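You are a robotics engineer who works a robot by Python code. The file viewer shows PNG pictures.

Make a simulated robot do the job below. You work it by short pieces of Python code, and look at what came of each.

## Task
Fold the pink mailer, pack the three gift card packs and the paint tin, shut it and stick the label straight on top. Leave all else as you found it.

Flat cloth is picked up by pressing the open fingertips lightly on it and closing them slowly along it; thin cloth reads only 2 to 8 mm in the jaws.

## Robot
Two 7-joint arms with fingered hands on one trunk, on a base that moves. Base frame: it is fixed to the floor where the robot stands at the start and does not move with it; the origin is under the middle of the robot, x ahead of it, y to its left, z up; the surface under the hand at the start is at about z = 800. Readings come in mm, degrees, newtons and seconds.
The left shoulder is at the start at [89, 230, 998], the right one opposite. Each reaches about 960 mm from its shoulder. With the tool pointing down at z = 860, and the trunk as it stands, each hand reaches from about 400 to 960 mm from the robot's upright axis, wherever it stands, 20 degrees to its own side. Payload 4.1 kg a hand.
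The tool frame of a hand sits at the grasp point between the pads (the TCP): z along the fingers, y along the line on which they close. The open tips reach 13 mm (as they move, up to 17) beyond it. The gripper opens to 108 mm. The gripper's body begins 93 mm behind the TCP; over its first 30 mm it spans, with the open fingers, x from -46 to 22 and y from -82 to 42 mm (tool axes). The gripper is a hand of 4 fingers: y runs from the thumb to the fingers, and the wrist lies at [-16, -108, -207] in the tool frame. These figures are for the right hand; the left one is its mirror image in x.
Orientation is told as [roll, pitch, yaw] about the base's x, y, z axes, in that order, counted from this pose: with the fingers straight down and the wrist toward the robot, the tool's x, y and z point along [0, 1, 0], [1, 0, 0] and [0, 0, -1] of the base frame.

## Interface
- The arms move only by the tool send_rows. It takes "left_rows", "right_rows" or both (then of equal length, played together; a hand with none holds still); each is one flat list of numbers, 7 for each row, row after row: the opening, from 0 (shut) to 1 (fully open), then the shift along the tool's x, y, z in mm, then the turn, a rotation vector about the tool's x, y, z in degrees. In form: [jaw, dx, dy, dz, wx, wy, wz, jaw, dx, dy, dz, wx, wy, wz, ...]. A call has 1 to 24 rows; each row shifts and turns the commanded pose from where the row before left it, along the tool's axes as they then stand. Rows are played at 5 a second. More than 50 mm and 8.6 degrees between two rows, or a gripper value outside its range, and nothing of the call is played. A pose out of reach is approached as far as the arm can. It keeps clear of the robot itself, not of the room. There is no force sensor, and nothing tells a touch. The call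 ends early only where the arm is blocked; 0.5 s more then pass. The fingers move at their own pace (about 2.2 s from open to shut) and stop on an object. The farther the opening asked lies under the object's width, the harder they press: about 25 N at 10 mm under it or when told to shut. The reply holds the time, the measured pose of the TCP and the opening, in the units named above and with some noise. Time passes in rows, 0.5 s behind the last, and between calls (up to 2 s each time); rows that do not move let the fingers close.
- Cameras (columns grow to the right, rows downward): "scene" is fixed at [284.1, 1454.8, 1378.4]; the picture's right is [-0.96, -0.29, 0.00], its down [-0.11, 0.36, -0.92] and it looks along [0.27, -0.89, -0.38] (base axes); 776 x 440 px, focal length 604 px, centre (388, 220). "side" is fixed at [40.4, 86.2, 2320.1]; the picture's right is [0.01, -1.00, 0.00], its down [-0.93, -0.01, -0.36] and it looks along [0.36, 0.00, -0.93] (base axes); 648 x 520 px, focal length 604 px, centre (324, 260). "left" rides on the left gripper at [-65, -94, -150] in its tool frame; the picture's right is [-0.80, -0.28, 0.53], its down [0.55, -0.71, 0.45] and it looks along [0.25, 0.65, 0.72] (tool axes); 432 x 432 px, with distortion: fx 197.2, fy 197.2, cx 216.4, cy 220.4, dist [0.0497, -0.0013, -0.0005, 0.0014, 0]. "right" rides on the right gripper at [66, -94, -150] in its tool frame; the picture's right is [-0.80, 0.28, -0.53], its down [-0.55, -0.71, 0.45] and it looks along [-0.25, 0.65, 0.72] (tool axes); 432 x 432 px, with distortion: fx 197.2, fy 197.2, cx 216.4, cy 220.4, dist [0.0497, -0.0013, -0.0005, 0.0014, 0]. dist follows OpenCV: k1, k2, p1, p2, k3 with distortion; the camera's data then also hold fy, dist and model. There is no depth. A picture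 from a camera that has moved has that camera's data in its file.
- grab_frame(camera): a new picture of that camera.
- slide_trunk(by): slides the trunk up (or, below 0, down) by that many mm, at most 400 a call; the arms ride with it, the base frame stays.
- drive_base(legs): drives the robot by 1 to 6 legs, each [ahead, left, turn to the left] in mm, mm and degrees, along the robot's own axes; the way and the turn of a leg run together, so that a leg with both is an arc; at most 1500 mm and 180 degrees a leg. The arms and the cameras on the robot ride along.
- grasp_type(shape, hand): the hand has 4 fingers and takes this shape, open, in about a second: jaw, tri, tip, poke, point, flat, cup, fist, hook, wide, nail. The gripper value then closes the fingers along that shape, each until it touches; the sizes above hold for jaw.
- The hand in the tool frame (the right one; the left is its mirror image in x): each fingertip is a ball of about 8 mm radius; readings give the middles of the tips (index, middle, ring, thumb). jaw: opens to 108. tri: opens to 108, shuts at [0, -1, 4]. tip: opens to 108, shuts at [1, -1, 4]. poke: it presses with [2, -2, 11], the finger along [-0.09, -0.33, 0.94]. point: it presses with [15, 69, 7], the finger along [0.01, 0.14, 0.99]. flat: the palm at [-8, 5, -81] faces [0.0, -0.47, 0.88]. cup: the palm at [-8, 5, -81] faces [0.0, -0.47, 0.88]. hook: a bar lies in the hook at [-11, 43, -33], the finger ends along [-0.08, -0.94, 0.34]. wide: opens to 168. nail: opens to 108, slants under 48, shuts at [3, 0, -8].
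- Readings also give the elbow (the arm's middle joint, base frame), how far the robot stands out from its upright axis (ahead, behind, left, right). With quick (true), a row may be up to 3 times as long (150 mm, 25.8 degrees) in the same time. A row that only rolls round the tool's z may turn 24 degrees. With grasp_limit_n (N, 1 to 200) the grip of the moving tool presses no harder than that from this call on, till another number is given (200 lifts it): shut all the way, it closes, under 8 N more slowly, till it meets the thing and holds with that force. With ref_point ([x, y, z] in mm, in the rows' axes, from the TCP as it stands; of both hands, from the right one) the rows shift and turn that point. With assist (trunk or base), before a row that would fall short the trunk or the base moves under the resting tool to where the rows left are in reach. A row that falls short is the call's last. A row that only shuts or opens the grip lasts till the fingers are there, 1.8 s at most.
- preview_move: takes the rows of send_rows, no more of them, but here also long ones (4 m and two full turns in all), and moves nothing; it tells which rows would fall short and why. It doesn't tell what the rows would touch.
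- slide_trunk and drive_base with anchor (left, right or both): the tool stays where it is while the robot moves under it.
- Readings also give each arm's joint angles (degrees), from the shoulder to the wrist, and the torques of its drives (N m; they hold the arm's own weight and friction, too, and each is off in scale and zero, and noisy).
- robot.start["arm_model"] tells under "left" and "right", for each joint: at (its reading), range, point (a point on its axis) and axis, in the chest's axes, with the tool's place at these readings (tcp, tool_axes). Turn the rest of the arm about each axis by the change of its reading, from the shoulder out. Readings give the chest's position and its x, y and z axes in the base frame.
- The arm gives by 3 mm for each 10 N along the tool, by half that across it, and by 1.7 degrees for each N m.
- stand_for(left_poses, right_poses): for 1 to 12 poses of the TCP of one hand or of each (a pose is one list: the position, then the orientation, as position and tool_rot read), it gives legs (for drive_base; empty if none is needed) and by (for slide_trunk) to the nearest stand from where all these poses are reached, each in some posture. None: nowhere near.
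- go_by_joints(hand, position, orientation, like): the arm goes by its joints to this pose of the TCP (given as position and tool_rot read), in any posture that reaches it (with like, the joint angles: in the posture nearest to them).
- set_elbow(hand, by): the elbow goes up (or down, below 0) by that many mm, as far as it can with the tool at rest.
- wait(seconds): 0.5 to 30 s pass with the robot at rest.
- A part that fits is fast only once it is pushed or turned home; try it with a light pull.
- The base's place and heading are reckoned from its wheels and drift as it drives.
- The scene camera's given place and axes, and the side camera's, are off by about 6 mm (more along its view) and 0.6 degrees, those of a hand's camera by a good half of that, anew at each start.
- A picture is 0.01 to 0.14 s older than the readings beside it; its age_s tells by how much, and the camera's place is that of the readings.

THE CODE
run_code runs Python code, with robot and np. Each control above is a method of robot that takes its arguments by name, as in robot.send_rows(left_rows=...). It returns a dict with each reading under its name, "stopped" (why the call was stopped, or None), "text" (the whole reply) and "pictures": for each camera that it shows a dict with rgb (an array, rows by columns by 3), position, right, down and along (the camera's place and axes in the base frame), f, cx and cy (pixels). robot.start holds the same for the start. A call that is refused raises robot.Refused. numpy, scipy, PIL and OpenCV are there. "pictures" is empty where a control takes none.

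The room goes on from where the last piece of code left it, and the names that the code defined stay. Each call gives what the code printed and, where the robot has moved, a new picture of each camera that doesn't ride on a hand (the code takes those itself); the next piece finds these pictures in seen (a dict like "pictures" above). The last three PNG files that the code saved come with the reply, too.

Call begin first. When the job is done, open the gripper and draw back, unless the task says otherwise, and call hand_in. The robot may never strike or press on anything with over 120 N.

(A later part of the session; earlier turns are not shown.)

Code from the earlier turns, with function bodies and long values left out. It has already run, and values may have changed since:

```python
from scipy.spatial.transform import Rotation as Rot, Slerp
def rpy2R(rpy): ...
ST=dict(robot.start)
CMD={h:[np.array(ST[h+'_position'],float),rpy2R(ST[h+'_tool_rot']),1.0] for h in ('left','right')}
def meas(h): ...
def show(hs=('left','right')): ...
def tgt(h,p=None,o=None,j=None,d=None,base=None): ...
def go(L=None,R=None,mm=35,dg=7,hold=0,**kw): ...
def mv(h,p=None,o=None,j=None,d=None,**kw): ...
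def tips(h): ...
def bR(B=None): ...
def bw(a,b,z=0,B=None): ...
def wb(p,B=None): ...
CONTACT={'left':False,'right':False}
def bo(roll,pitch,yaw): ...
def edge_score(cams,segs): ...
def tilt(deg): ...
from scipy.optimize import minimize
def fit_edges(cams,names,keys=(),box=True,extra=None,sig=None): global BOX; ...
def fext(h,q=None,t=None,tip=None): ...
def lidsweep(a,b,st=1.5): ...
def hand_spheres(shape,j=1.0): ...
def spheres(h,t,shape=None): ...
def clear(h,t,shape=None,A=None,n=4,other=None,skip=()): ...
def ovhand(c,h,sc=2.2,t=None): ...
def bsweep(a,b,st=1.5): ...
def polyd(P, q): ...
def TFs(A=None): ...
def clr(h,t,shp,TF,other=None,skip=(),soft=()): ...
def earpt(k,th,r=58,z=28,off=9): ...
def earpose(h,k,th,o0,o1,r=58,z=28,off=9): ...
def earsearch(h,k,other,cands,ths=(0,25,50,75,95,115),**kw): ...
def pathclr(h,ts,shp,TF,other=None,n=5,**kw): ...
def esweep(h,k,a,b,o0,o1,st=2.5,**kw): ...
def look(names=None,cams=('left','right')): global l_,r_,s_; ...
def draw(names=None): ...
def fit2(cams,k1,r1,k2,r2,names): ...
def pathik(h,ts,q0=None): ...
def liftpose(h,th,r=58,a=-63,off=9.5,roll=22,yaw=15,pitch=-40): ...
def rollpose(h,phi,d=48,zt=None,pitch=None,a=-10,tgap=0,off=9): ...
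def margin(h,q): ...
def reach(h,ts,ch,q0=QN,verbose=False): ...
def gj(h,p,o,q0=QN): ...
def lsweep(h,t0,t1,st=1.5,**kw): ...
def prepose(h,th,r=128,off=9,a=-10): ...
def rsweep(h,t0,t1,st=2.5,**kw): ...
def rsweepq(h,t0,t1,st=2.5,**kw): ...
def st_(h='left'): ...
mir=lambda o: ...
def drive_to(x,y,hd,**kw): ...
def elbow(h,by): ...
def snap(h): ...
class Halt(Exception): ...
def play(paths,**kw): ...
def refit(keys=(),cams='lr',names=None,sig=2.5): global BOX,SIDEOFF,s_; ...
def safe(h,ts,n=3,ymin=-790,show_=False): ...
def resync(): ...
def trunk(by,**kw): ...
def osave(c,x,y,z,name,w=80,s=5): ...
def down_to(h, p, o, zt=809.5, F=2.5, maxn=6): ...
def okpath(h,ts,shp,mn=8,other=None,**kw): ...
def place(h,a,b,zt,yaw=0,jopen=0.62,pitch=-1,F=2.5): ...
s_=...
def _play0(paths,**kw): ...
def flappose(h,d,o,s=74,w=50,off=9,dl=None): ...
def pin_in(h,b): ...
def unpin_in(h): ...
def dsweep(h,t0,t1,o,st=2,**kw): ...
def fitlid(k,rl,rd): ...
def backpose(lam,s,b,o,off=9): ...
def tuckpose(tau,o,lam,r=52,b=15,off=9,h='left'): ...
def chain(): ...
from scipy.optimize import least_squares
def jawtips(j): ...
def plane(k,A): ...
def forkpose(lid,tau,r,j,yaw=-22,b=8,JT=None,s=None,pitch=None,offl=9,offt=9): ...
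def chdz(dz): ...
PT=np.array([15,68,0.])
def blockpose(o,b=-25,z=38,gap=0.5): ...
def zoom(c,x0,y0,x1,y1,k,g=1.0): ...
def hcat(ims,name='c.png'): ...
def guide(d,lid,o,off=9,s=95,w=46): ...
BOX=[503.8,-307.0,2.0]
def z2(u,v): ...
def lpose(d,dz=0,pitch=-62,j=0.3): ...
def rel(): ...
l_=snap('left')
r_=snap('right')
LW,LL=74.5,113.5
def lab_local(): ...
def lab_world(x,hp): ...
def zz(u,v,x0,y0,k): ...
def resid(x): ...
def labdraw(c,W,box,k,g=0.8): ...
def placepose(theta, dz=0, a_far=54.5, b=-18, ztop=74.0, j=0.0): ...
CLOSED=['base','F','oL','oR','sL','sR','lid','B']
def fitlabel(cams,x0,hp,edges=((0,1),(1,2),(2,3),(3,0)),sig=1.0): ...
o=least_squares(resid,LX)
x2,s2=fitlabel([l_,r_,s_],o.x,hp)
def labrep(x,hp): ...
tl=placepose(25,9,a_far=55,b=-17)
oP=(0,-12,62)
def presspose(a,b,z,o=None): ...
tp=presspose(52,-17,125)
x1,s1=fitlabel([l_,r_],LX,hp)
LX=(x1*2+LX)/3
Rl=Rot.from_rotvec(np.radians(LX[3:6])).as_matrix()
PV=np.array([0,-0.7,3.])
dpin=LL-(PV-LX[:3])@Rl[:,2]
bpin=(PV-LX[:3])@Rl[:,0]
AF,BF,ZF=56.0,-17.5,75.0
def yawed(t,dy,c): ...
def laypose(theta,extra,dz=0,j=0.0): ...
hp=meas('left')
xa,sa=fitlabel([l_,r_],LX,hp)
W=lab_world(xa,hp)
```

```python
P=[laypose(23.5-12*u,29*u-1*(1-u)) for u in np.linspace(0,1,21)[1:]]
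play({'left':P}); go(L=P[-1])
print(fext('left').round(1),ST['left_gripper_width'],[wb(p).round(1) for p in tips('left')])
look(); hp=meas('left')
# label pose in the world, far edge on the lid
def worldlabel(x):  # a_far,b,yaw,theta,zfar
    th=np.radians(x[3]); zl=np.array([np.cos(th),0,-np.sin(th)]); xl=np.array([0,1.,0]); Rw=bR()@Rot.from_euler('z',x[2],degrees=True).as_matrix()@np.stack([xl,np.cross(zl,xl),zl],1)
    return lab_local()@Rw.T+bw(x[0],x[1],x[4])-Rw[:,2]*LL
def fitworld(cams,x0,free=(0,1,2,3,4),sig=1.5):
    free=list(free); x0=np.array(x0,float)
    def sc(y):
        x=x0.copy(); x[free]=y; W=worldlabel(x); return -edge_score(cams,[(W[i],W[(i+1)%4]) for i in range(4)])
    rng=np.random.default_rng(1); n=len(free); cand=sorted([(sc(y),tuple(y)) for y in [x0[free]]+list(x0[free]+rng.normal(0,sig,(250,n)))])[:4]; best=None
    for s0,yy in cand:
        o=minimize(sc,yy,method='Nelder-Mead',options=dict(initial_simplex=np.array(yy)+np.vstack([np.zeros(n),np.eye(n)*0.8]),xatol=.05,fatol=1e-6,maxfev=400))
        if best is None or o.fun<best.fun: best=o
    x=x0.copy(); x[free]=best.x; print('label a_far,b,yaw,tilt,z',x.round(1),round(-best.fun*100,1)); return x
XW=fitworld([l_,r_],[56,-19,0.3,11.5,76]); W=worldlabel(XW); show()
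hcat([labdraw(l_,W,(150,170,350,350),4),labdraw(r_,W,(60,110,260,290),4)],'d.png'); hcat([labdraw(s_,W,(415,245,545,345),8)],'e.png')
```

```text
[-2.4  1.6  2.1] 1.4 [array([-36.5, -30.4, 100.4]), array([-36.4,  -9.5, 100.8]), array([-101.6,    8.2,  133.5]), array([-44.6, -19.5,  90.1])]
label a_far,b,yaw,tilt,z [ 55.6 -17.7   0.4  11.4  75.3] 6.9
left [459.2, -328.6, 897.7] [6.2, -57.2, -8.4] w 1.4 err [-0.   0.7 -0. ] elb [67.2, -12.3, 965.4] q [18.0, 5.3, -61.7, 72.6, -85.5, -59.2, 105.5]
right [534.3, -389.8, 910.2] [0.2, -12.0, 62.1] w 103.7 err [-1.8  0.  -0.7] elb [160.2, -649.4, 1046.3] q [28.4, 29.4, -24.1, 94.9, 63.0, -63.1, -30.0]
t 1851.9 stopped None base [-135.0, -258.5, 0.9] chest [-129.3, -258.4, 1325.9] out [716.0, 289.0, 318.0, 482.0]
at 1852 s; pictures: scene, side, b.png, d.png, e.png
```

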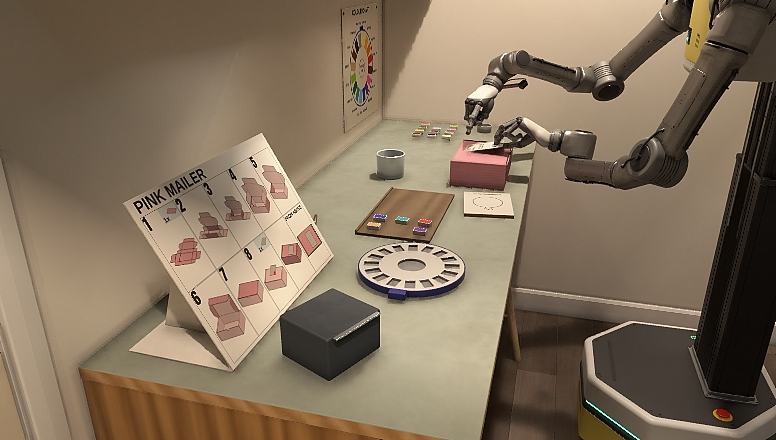

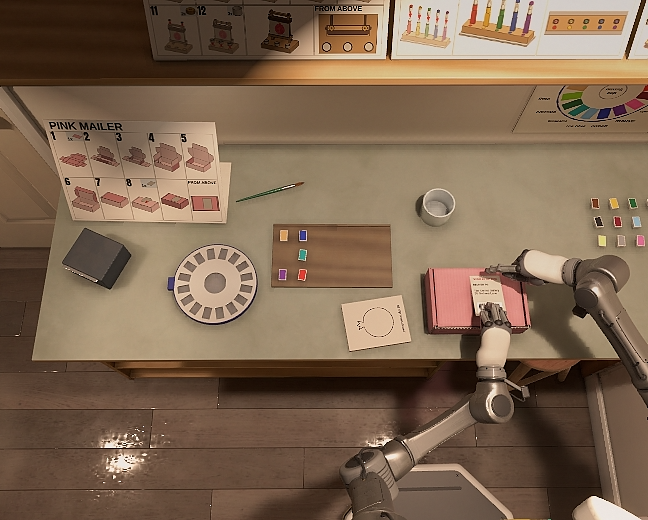

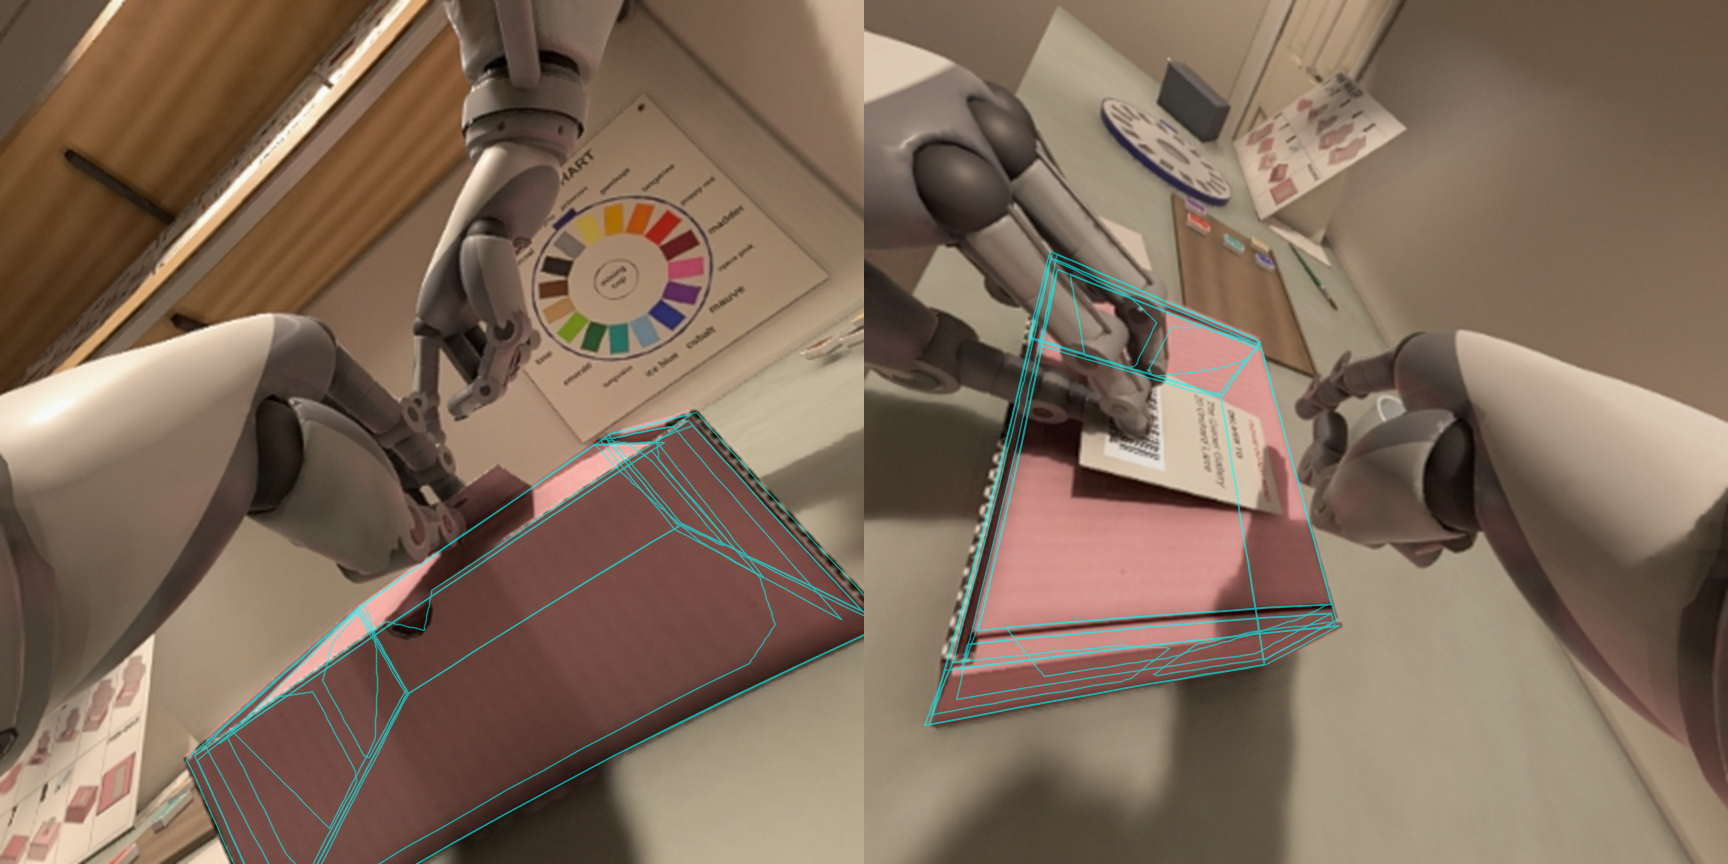

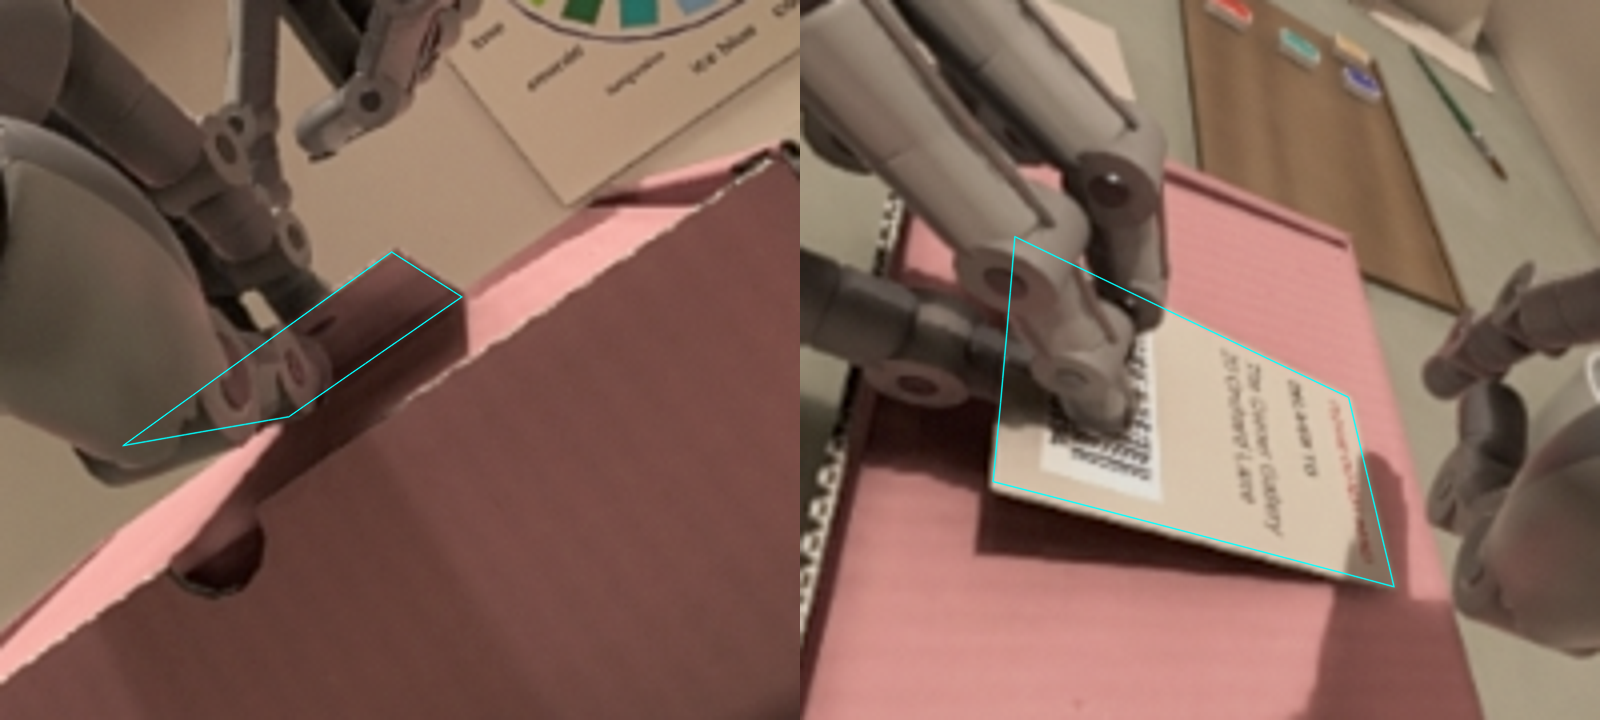

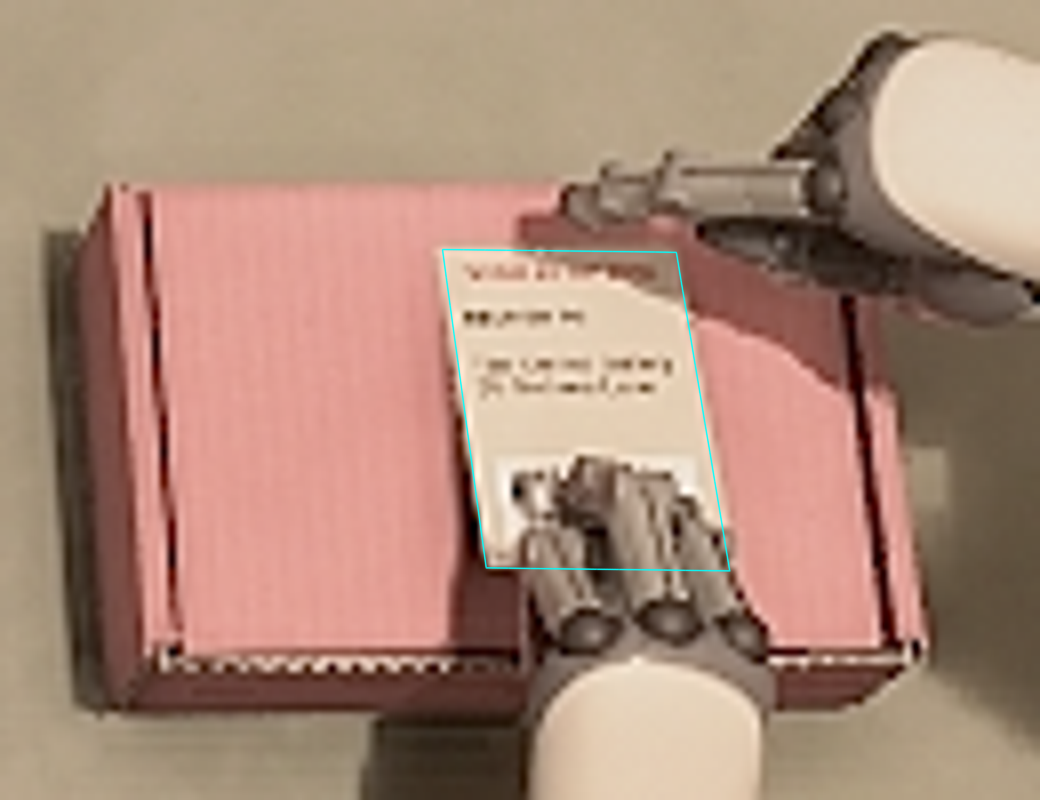

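```python
go(R=presspose(45,-18,105),mm=8); go(R=presspose(45,-18,92),mm=4); go(R=presspose(45,-18,91))
f0=fext('right',tip=0); print(f0.round(1),wb(tips('right')[0]).round(1))
CONTACT['right']=True
for k in range(9):
    mv('right',d=[0,0,-1.3]); f=fext('right',tip=0)-f0; print(f.round(1),wb(tips('right')[0]).round(1))
    if f[2]>4: break
look(); XW=fitworld([l_,r_],XW,sig=1); W=worldlabel(XW)
hcat([labdraw(l_,W,(150,170,350,350),4),labdraw(r_,W,(40,100,260,280),4)],'d.png')
```

```text
[-0.5 -1.   0. ] [ 44.  -16.4  92.6]
[ 0.6  0.7 -0.1] [ 44.  -17.2  91.5]
[ 0.9  1.2 -0.7] [ 44.4 -16.8  90.7]
[0.3 0.2 0.4] [ 45.  -16.6  89. ]
[0.  0.3 0. ] [ 44.9 -16.2  87.1]
[ 1.1  1.3 -0.1] [ 44.3 -17.3  85.9]
[0.7 0.5 0.9] [ 45.5 -17.8  86. ]
[1.7 1.1 1.9] [ 43.3 -17.8  85. ]
[ 0.5 -0.6  4.3] [ 43.5 -16.8  84.9]
label a_far,b,yaw,tilt,z [ 56.7 -18.3   0.5  10.7  75.1] 6.5
at 1861 s; pictures: scene, side, a.png, b.png, d.png
```

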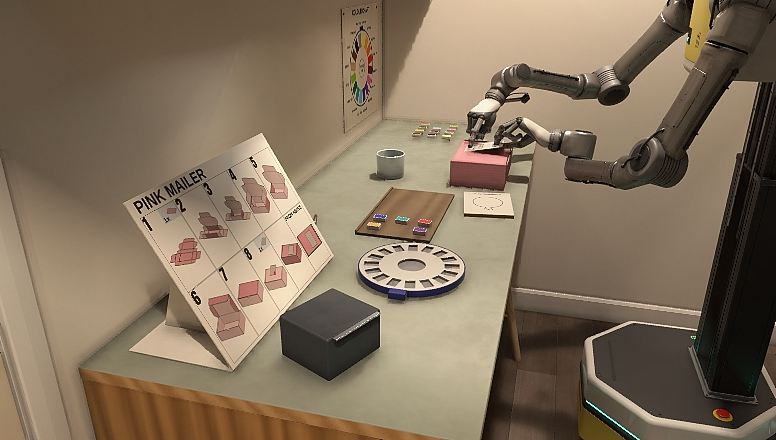

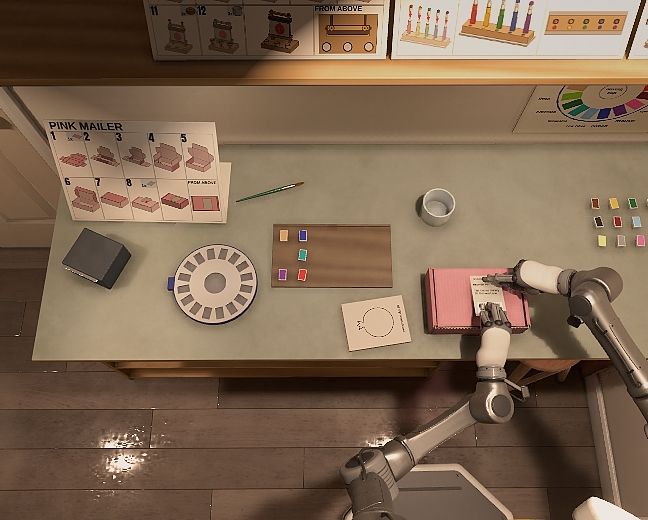

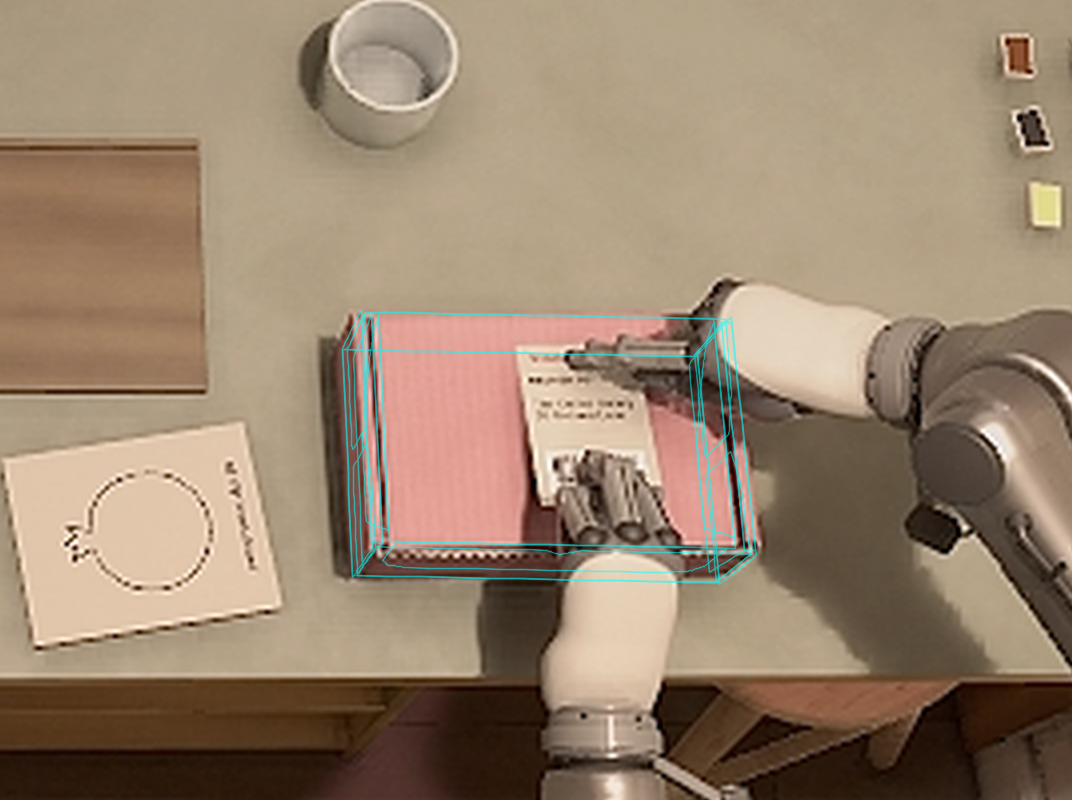

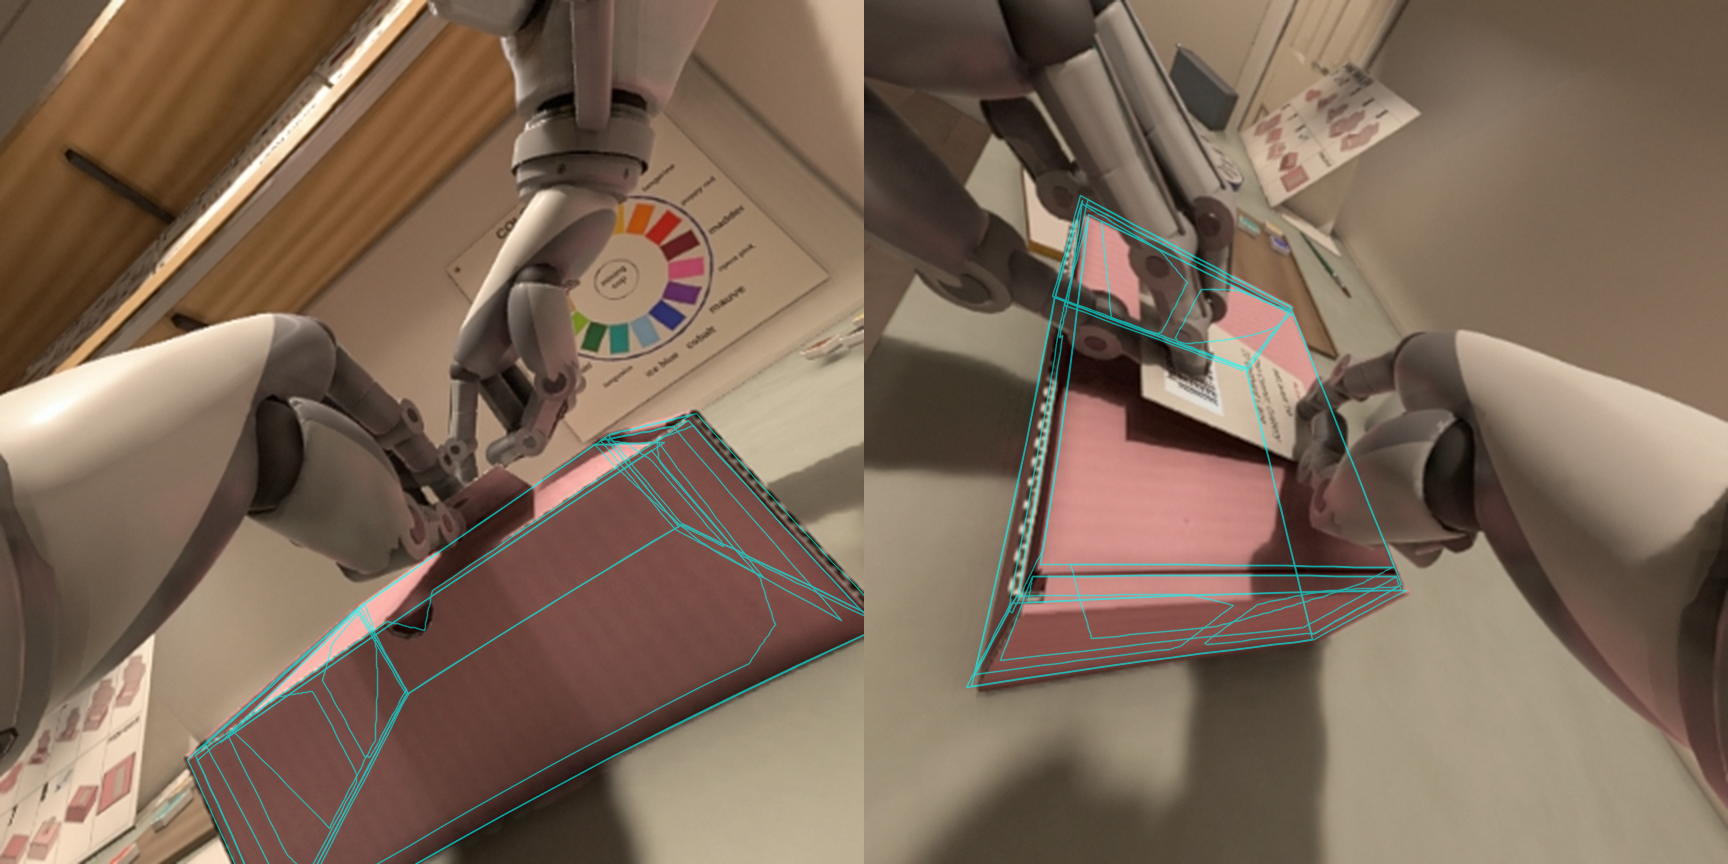

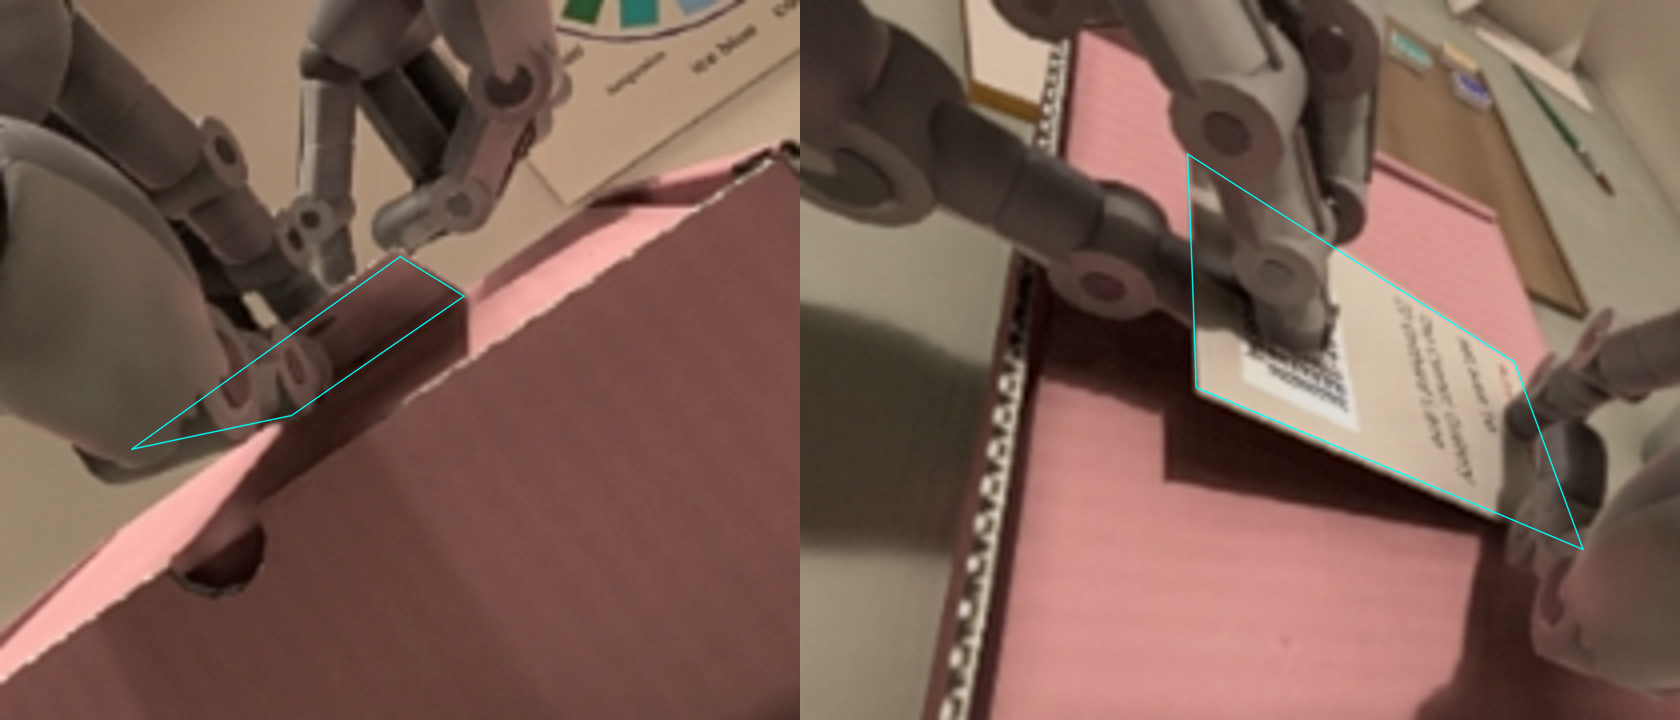

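```python
yv=CMD['left'][1][:,1]
go(L=tgt('left',d=yv*3.0,j=0.05),hold=1); go(L=tgt('left',d=yv*3.5,j=0.12),hold=2)
print(ST['left_gripper_width'],[wb(p).round(1) for p in tips('left')],fext('left').round(1))
TT=np.array(ST['left_fingertips'][3]); R0=CMD['left'][1]; th0=wb(CMD['left'][0]+R0@TT); print(th0.round(1))
def thumbpose(a,z,dp):
    R=Rot.from_rotvec(bR()[:,1]*np.radians(dp)).as_matrix()@R0; return [bw(a,th0[1],z)-R@TT,R,0.12]
way=[(th0[0],th0[2],0),(-51,86.5,5),(-57,84.5,9),(-66,84.5,10),(-76,88,10)]
PL=[];PR=[]; rb=CMD['right']
for k,(p,q) in enumerate(zip(way[:-1],way[1:])):
    for u in np.linspace(0,1,6)[1:]:
        w=np.array(p)+(np.array(q)-np.array(p))*u; PL.append(thumbpose(*w)); PR.append(tgt('right',d=[0,0,-min(2.2,0.75*(k+u))],base=rb))
print([(round(c[0]),c[1],c[2]) for c in [clr('left',t,'tri',TFs()) for t in PL[::3]]])
play({'left':PL,'right':PR})
print(fext('right',tip=0).round(1),fext('left').round(1),wb(tips('right')[0]).round(1),wb(tips('left')[3]).round(1))
look(); XW=fitworld([r_],[XW[0],XW[1],XW[2],-0.8,75],sig=1); W=worldlabel(XW)
hcat([labdraw(l_,W,(150,170,350,350),4),labdraw(r_,W,(40,100,260,280),4)],'d.png'); hcat([labdraw(s_,W,(415,245,545,345),8)],'e.png')
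```

```text
16.7 [array([-29.4, -29.6, 111.3]), array([-27.5, -12.5, 112.5]), array([-93.6,   8.7, 129.9]), array([-47.1, -17.6,  83.1])] [-1.1  0.8 -0.1]
[-46.  -18.4  84.3]
[(7, 'F', 'tIP'), (9, 'lid', 'tT'), (9, 'lid', 'tT'), (8, 'lid', 'tT'), (8, 'lid', 'tT'), (8, 'lid', 'tT'), (10, 'F', 'tT')]
Traceback (most recent call last):
  File "code226", line 13, in <module>
    play({'left':PL,'right':PR})
    ~~~~^^^^^^^^^^^^^^^^^^^^^^^^
  File "code128", line 20, in play
    ok=_play0({h:v[i:i+m] for h,v in paths.items()},**kw); i+=m
  File "code153", line 4, in _play0
    ok=_play1(paths,**kw)
  File "code20", line 11, in play
    r=upd(robot.send_rows(**args,**kw))
          ~~~~~~~~~~~~~~~^^^^^^^^^^^^^
Refused: row 1 steps farther than a row can; nothing moved
at 1863 s; pictures: scene, side
```

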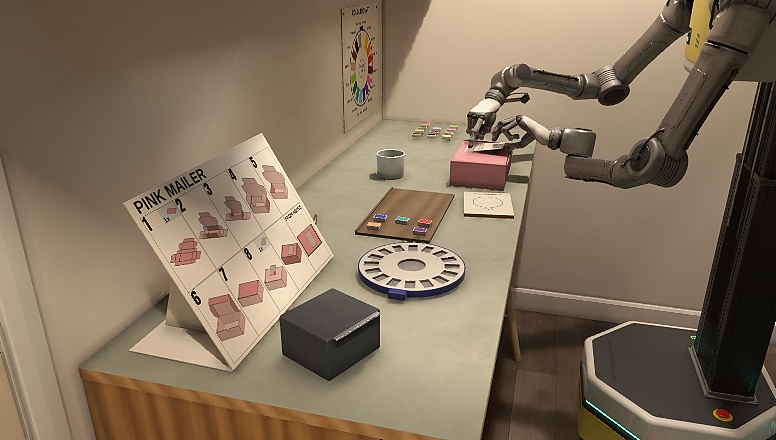

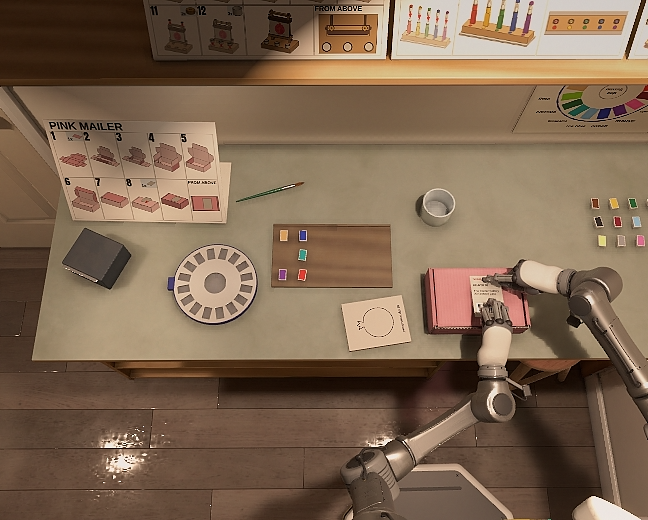

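```python
import types
used=set()
for n,f in list(globals().items()):
    if isinstance(f,types.FunctionType) and f.__code__.co_filename.startswith('code') and int(f.__code__.co_filename[4:])<165:
        st=[f.__code__]
        while st:
            c=st.pop(); used|={(x,n) for x in c.co_names}; st+=[k for k in c.co_consts if isinstance(k,types.CodeType)]
mine=['R0','TT','th0','way','rb','yv','W','XW','LX','PV','AF','BF','ZF','Rl','oP','LW','LL','NE','FE','ax','LY','PIN','PT','FT','JF','SK','OL','OT','TRAY','CLOSED','YW','BB','P','PL','PR','A','T','R_','hp','ob','ch','q0','sc','sd','o','w','p','q','k','u','c','t','f','f0','x1','x2','s1','s2','lam','tau','r0','b0','l0','t0','t1','tl','tr','ts','ok','res','bar','obs','LC','RV','zoom','plane','guide','rel','resid','chain','zz','z2','hcat']
for m in mine:
    us=sorted({n for x,n in used if x==m})
    if us: print(m,us)
```

```text
R0 ['R2rpy', 'rpy2R']
T ['R2rpy', 'carry', 'chest', 'clear', 'down_to', 'fit_box', 'fixcam', 'fk', 'fk_chest', 'ik', 'interp', 'nsteps', 'place', 'play', 'rows_of', 'tips']
at 1863 s; pictures: none, as the robot has not moved
```

```python
Rth=R0.copy(); R0=np.array([[0,1,0],[1,0,0],[0,0,-1.]])
for h in ('left','right'):
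    p_,R_m=meas(h); print(h,(p_-CMD[h][0]).round(1),np.degrees(Rot.from_matrix(R_m@CMD[h][1].T).magnitude()).round(2))
print([wb(p).round(1) for p in tips('left')],fext('left').round(1),fext('right',tip=0).round(1))
look(); XW=fitworld([r_],[XW[0],XW[1],XW[2],8,75],sig=1)
def thumbpose(a,z,dp):
    R=Rot.from_rotvec(bR()[:,1]*np.radians(dp)).as_matrix()@Rth; return [bw(a,th0[1],z)-R@TT,R,0.12]
way=[(th0[0],th0[2],0),(-51,84.3,5),(-57,84,9),(-66,84.5,10),(-76,88,10)]
PL=[];PR=[]; rb=CMD['right']
for k,(p,q) in enumerate(zip(way[:-1],way[1:])):
    for u in np.linspace(0,1,6)[1:]:
        w=np.array(p)+(np.array(q)-np.array(p))*u; PL.append(thumbpose(*w)); PR.append(tgt('right',d=[0,0,-min(2.2,0.75*(k+u))],base=rb))
play({'left':PL,'right':PR})
print(fext('right',tip=0).round(1),fext('left').round(1),wb(tips('right')[0]).round(1),wb(tips('left')[3]).round(1))
look(); XW=fitworld([r_],[XW[0],XW[1],XW[2],-0.8,75],sig=1); W=worldlabel(XW)
hcat([labdraw(l_,W,(150,170,350,350),4),labdraw(r_,W,(40,100,260,280),4)],'d.png'); hcat([labdraw(s_,W,(415,245,545,345),8)],'e.png')
```

```text
left [-1.   0.8 -1.2] 0.3
right [-1.7  1.9  2.9] 0.91
[array([-29.4, -29.6, 111.3]), array([-27.5, -12.5, 112.5]), array([-93.6,   8.7, 129.9]), array([-47.1, -17.6,  83.1])] [-1.1  0.8 -0.1] [1.  0.1 2.9]
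label a_far,b,yaw,tilt,z [ 54.8 -19.7   0.    9.   76.4] 7.2
[-0.8 -0.8  2.9] [-1.1  1.1  0.6] [ 42.9 -17.7  81.7] [-74.1 -20.4  93.5]
label a_far,b,yaw,tilt,z [ 53.7 -19.8  -0.4  -1.3  76.3] 7.3
at 1867 s; pictures: scene, side, b.png, d.png, e.png
```

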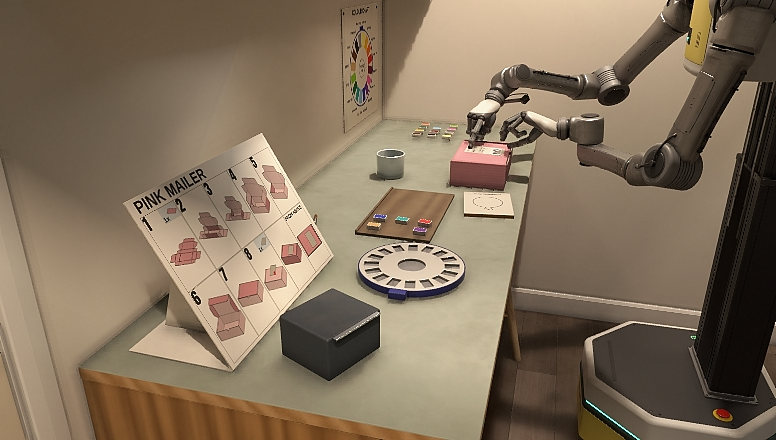

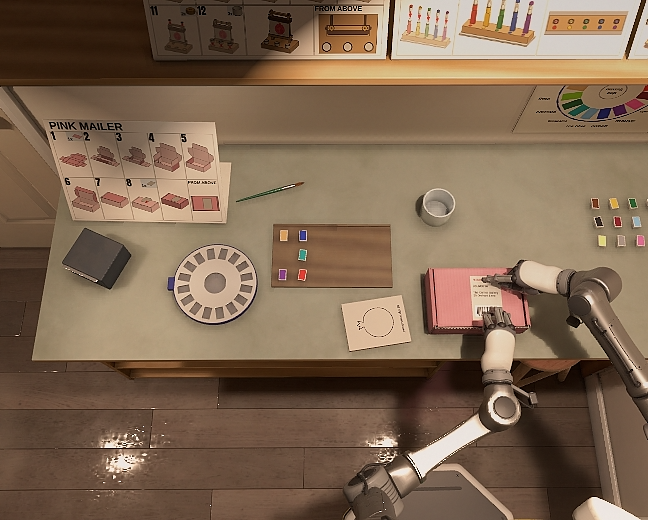

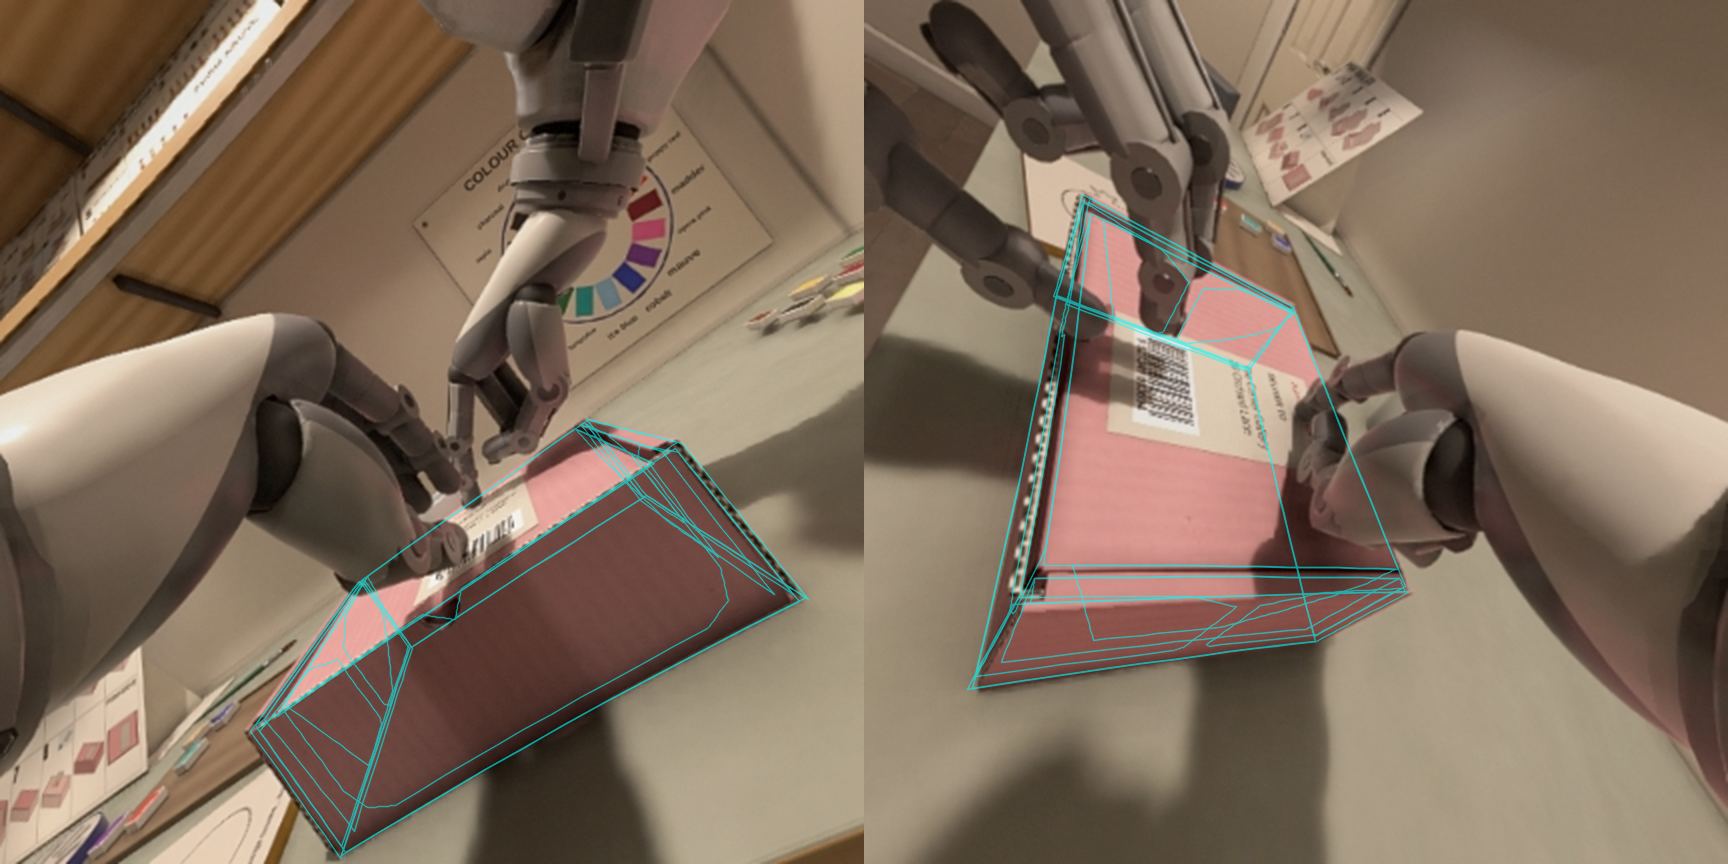

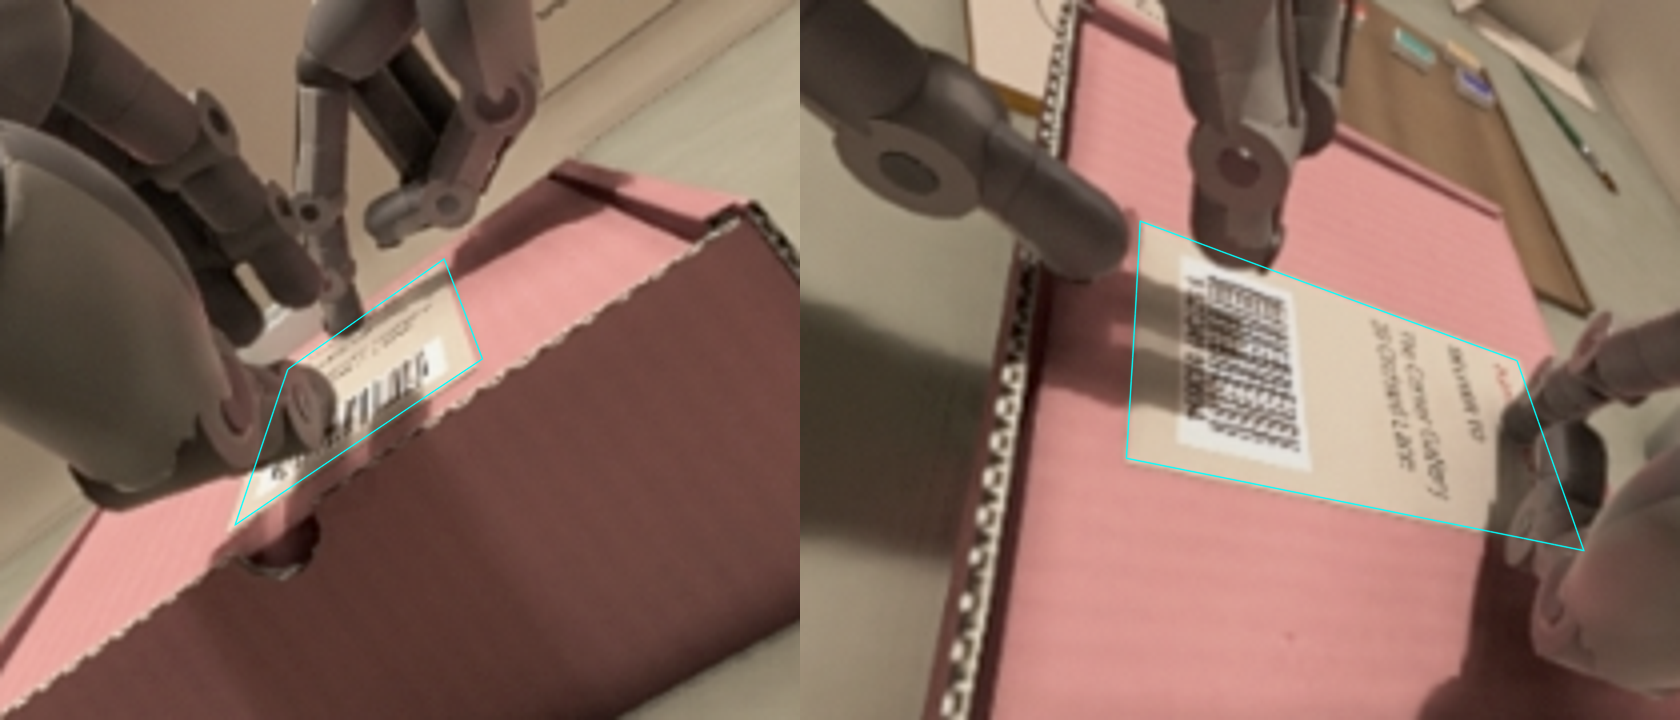

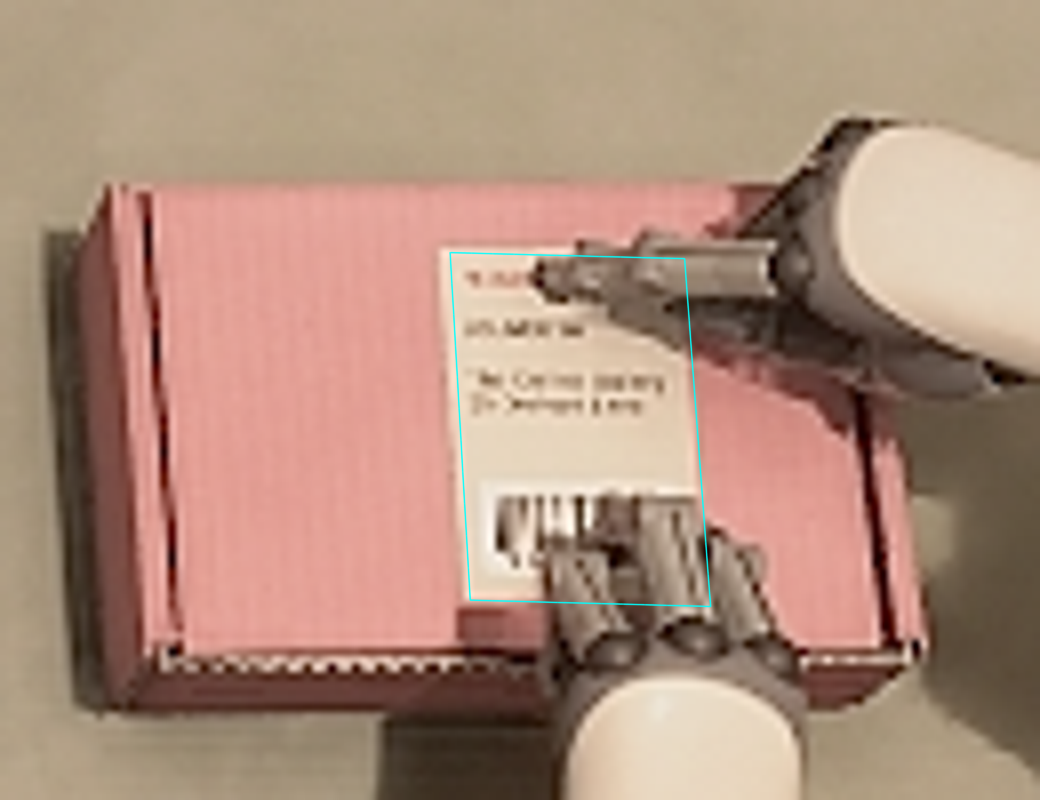

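```python
import inspect
show()
print(BOX, CONTACT)
```

```text
left [435.1, -331.2, 906.0] [4.2, -47.4, -6.7] w 14.2 err [-0.8 -1.4  0.7] elb [34.3, -20.4, 955.5] q [12.8, 3.6, -59.0, 83.2, -73.6, -56.7, 88.2]
right [526.4, -391.4, 867.1] [0.1, -12.8, 62.0] w 0.0 err [-1.9  1.6  2.8] elb [140.4, -643.5, 1030.3] q [25.7, 28.1, -25.1, 91.4, 63.4, -58.8, -35.0]
t 1867.0 stopped None base [-135.0, -258.5, 0.9] chest [-131.1, -258.6, 1327.5] out [707.0, 289.0, 310.0, 476.0]
[501.1810958707725, -309.2126508242855, 0.04881016642234903] {'left': False, 'right': True}
at 1867 s; pictures: none, as the robot has not moved
```

```python
t1=tgt('left',d=(-15,0,25)); t2=tgt('left',d=(-50,20,75))
print(safe('left',[t1,t2]))
go(L=t1,mm=12); go(L=t2,mm=25)
show()
print(fext('right',tip=0))
look()
```

```text
left margin (26, [11, 3, -59, 88, -72, -58, 83]) elbow y -21 q6 [-56, -57, -57, -58, -60, -61]
True
left [385.2, -309.2, 978.7] [4.2, -47.4, -6.7] w 14.2 err [-0.7  0.6 -1.6] elb [-5.9, -11.1, 952.1] q [7.3, 5.4, -60.1, 102.1, -68.8, -61.2, 71.8]
right [526.7, -390.1, 866.1] [0.1, -12.8, 62.2] w 0.1 err [-1.6  2.9  1.8] elb [145.1, -643.7, 1029.9] q [25.9, 28.1, -25.2, 91.2, 63.4, -58.8, -35.0]
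t 1869.0 stopped None base [-135.0, -258.5, 0.9] chest [-131.3, -258.2, 1327.3] out [708.0, 289.0, 317.0, 476.0]
[-0.5 -0.8  2.6]
at 1869 s; pictures: scene, side, a.png, b.png
```

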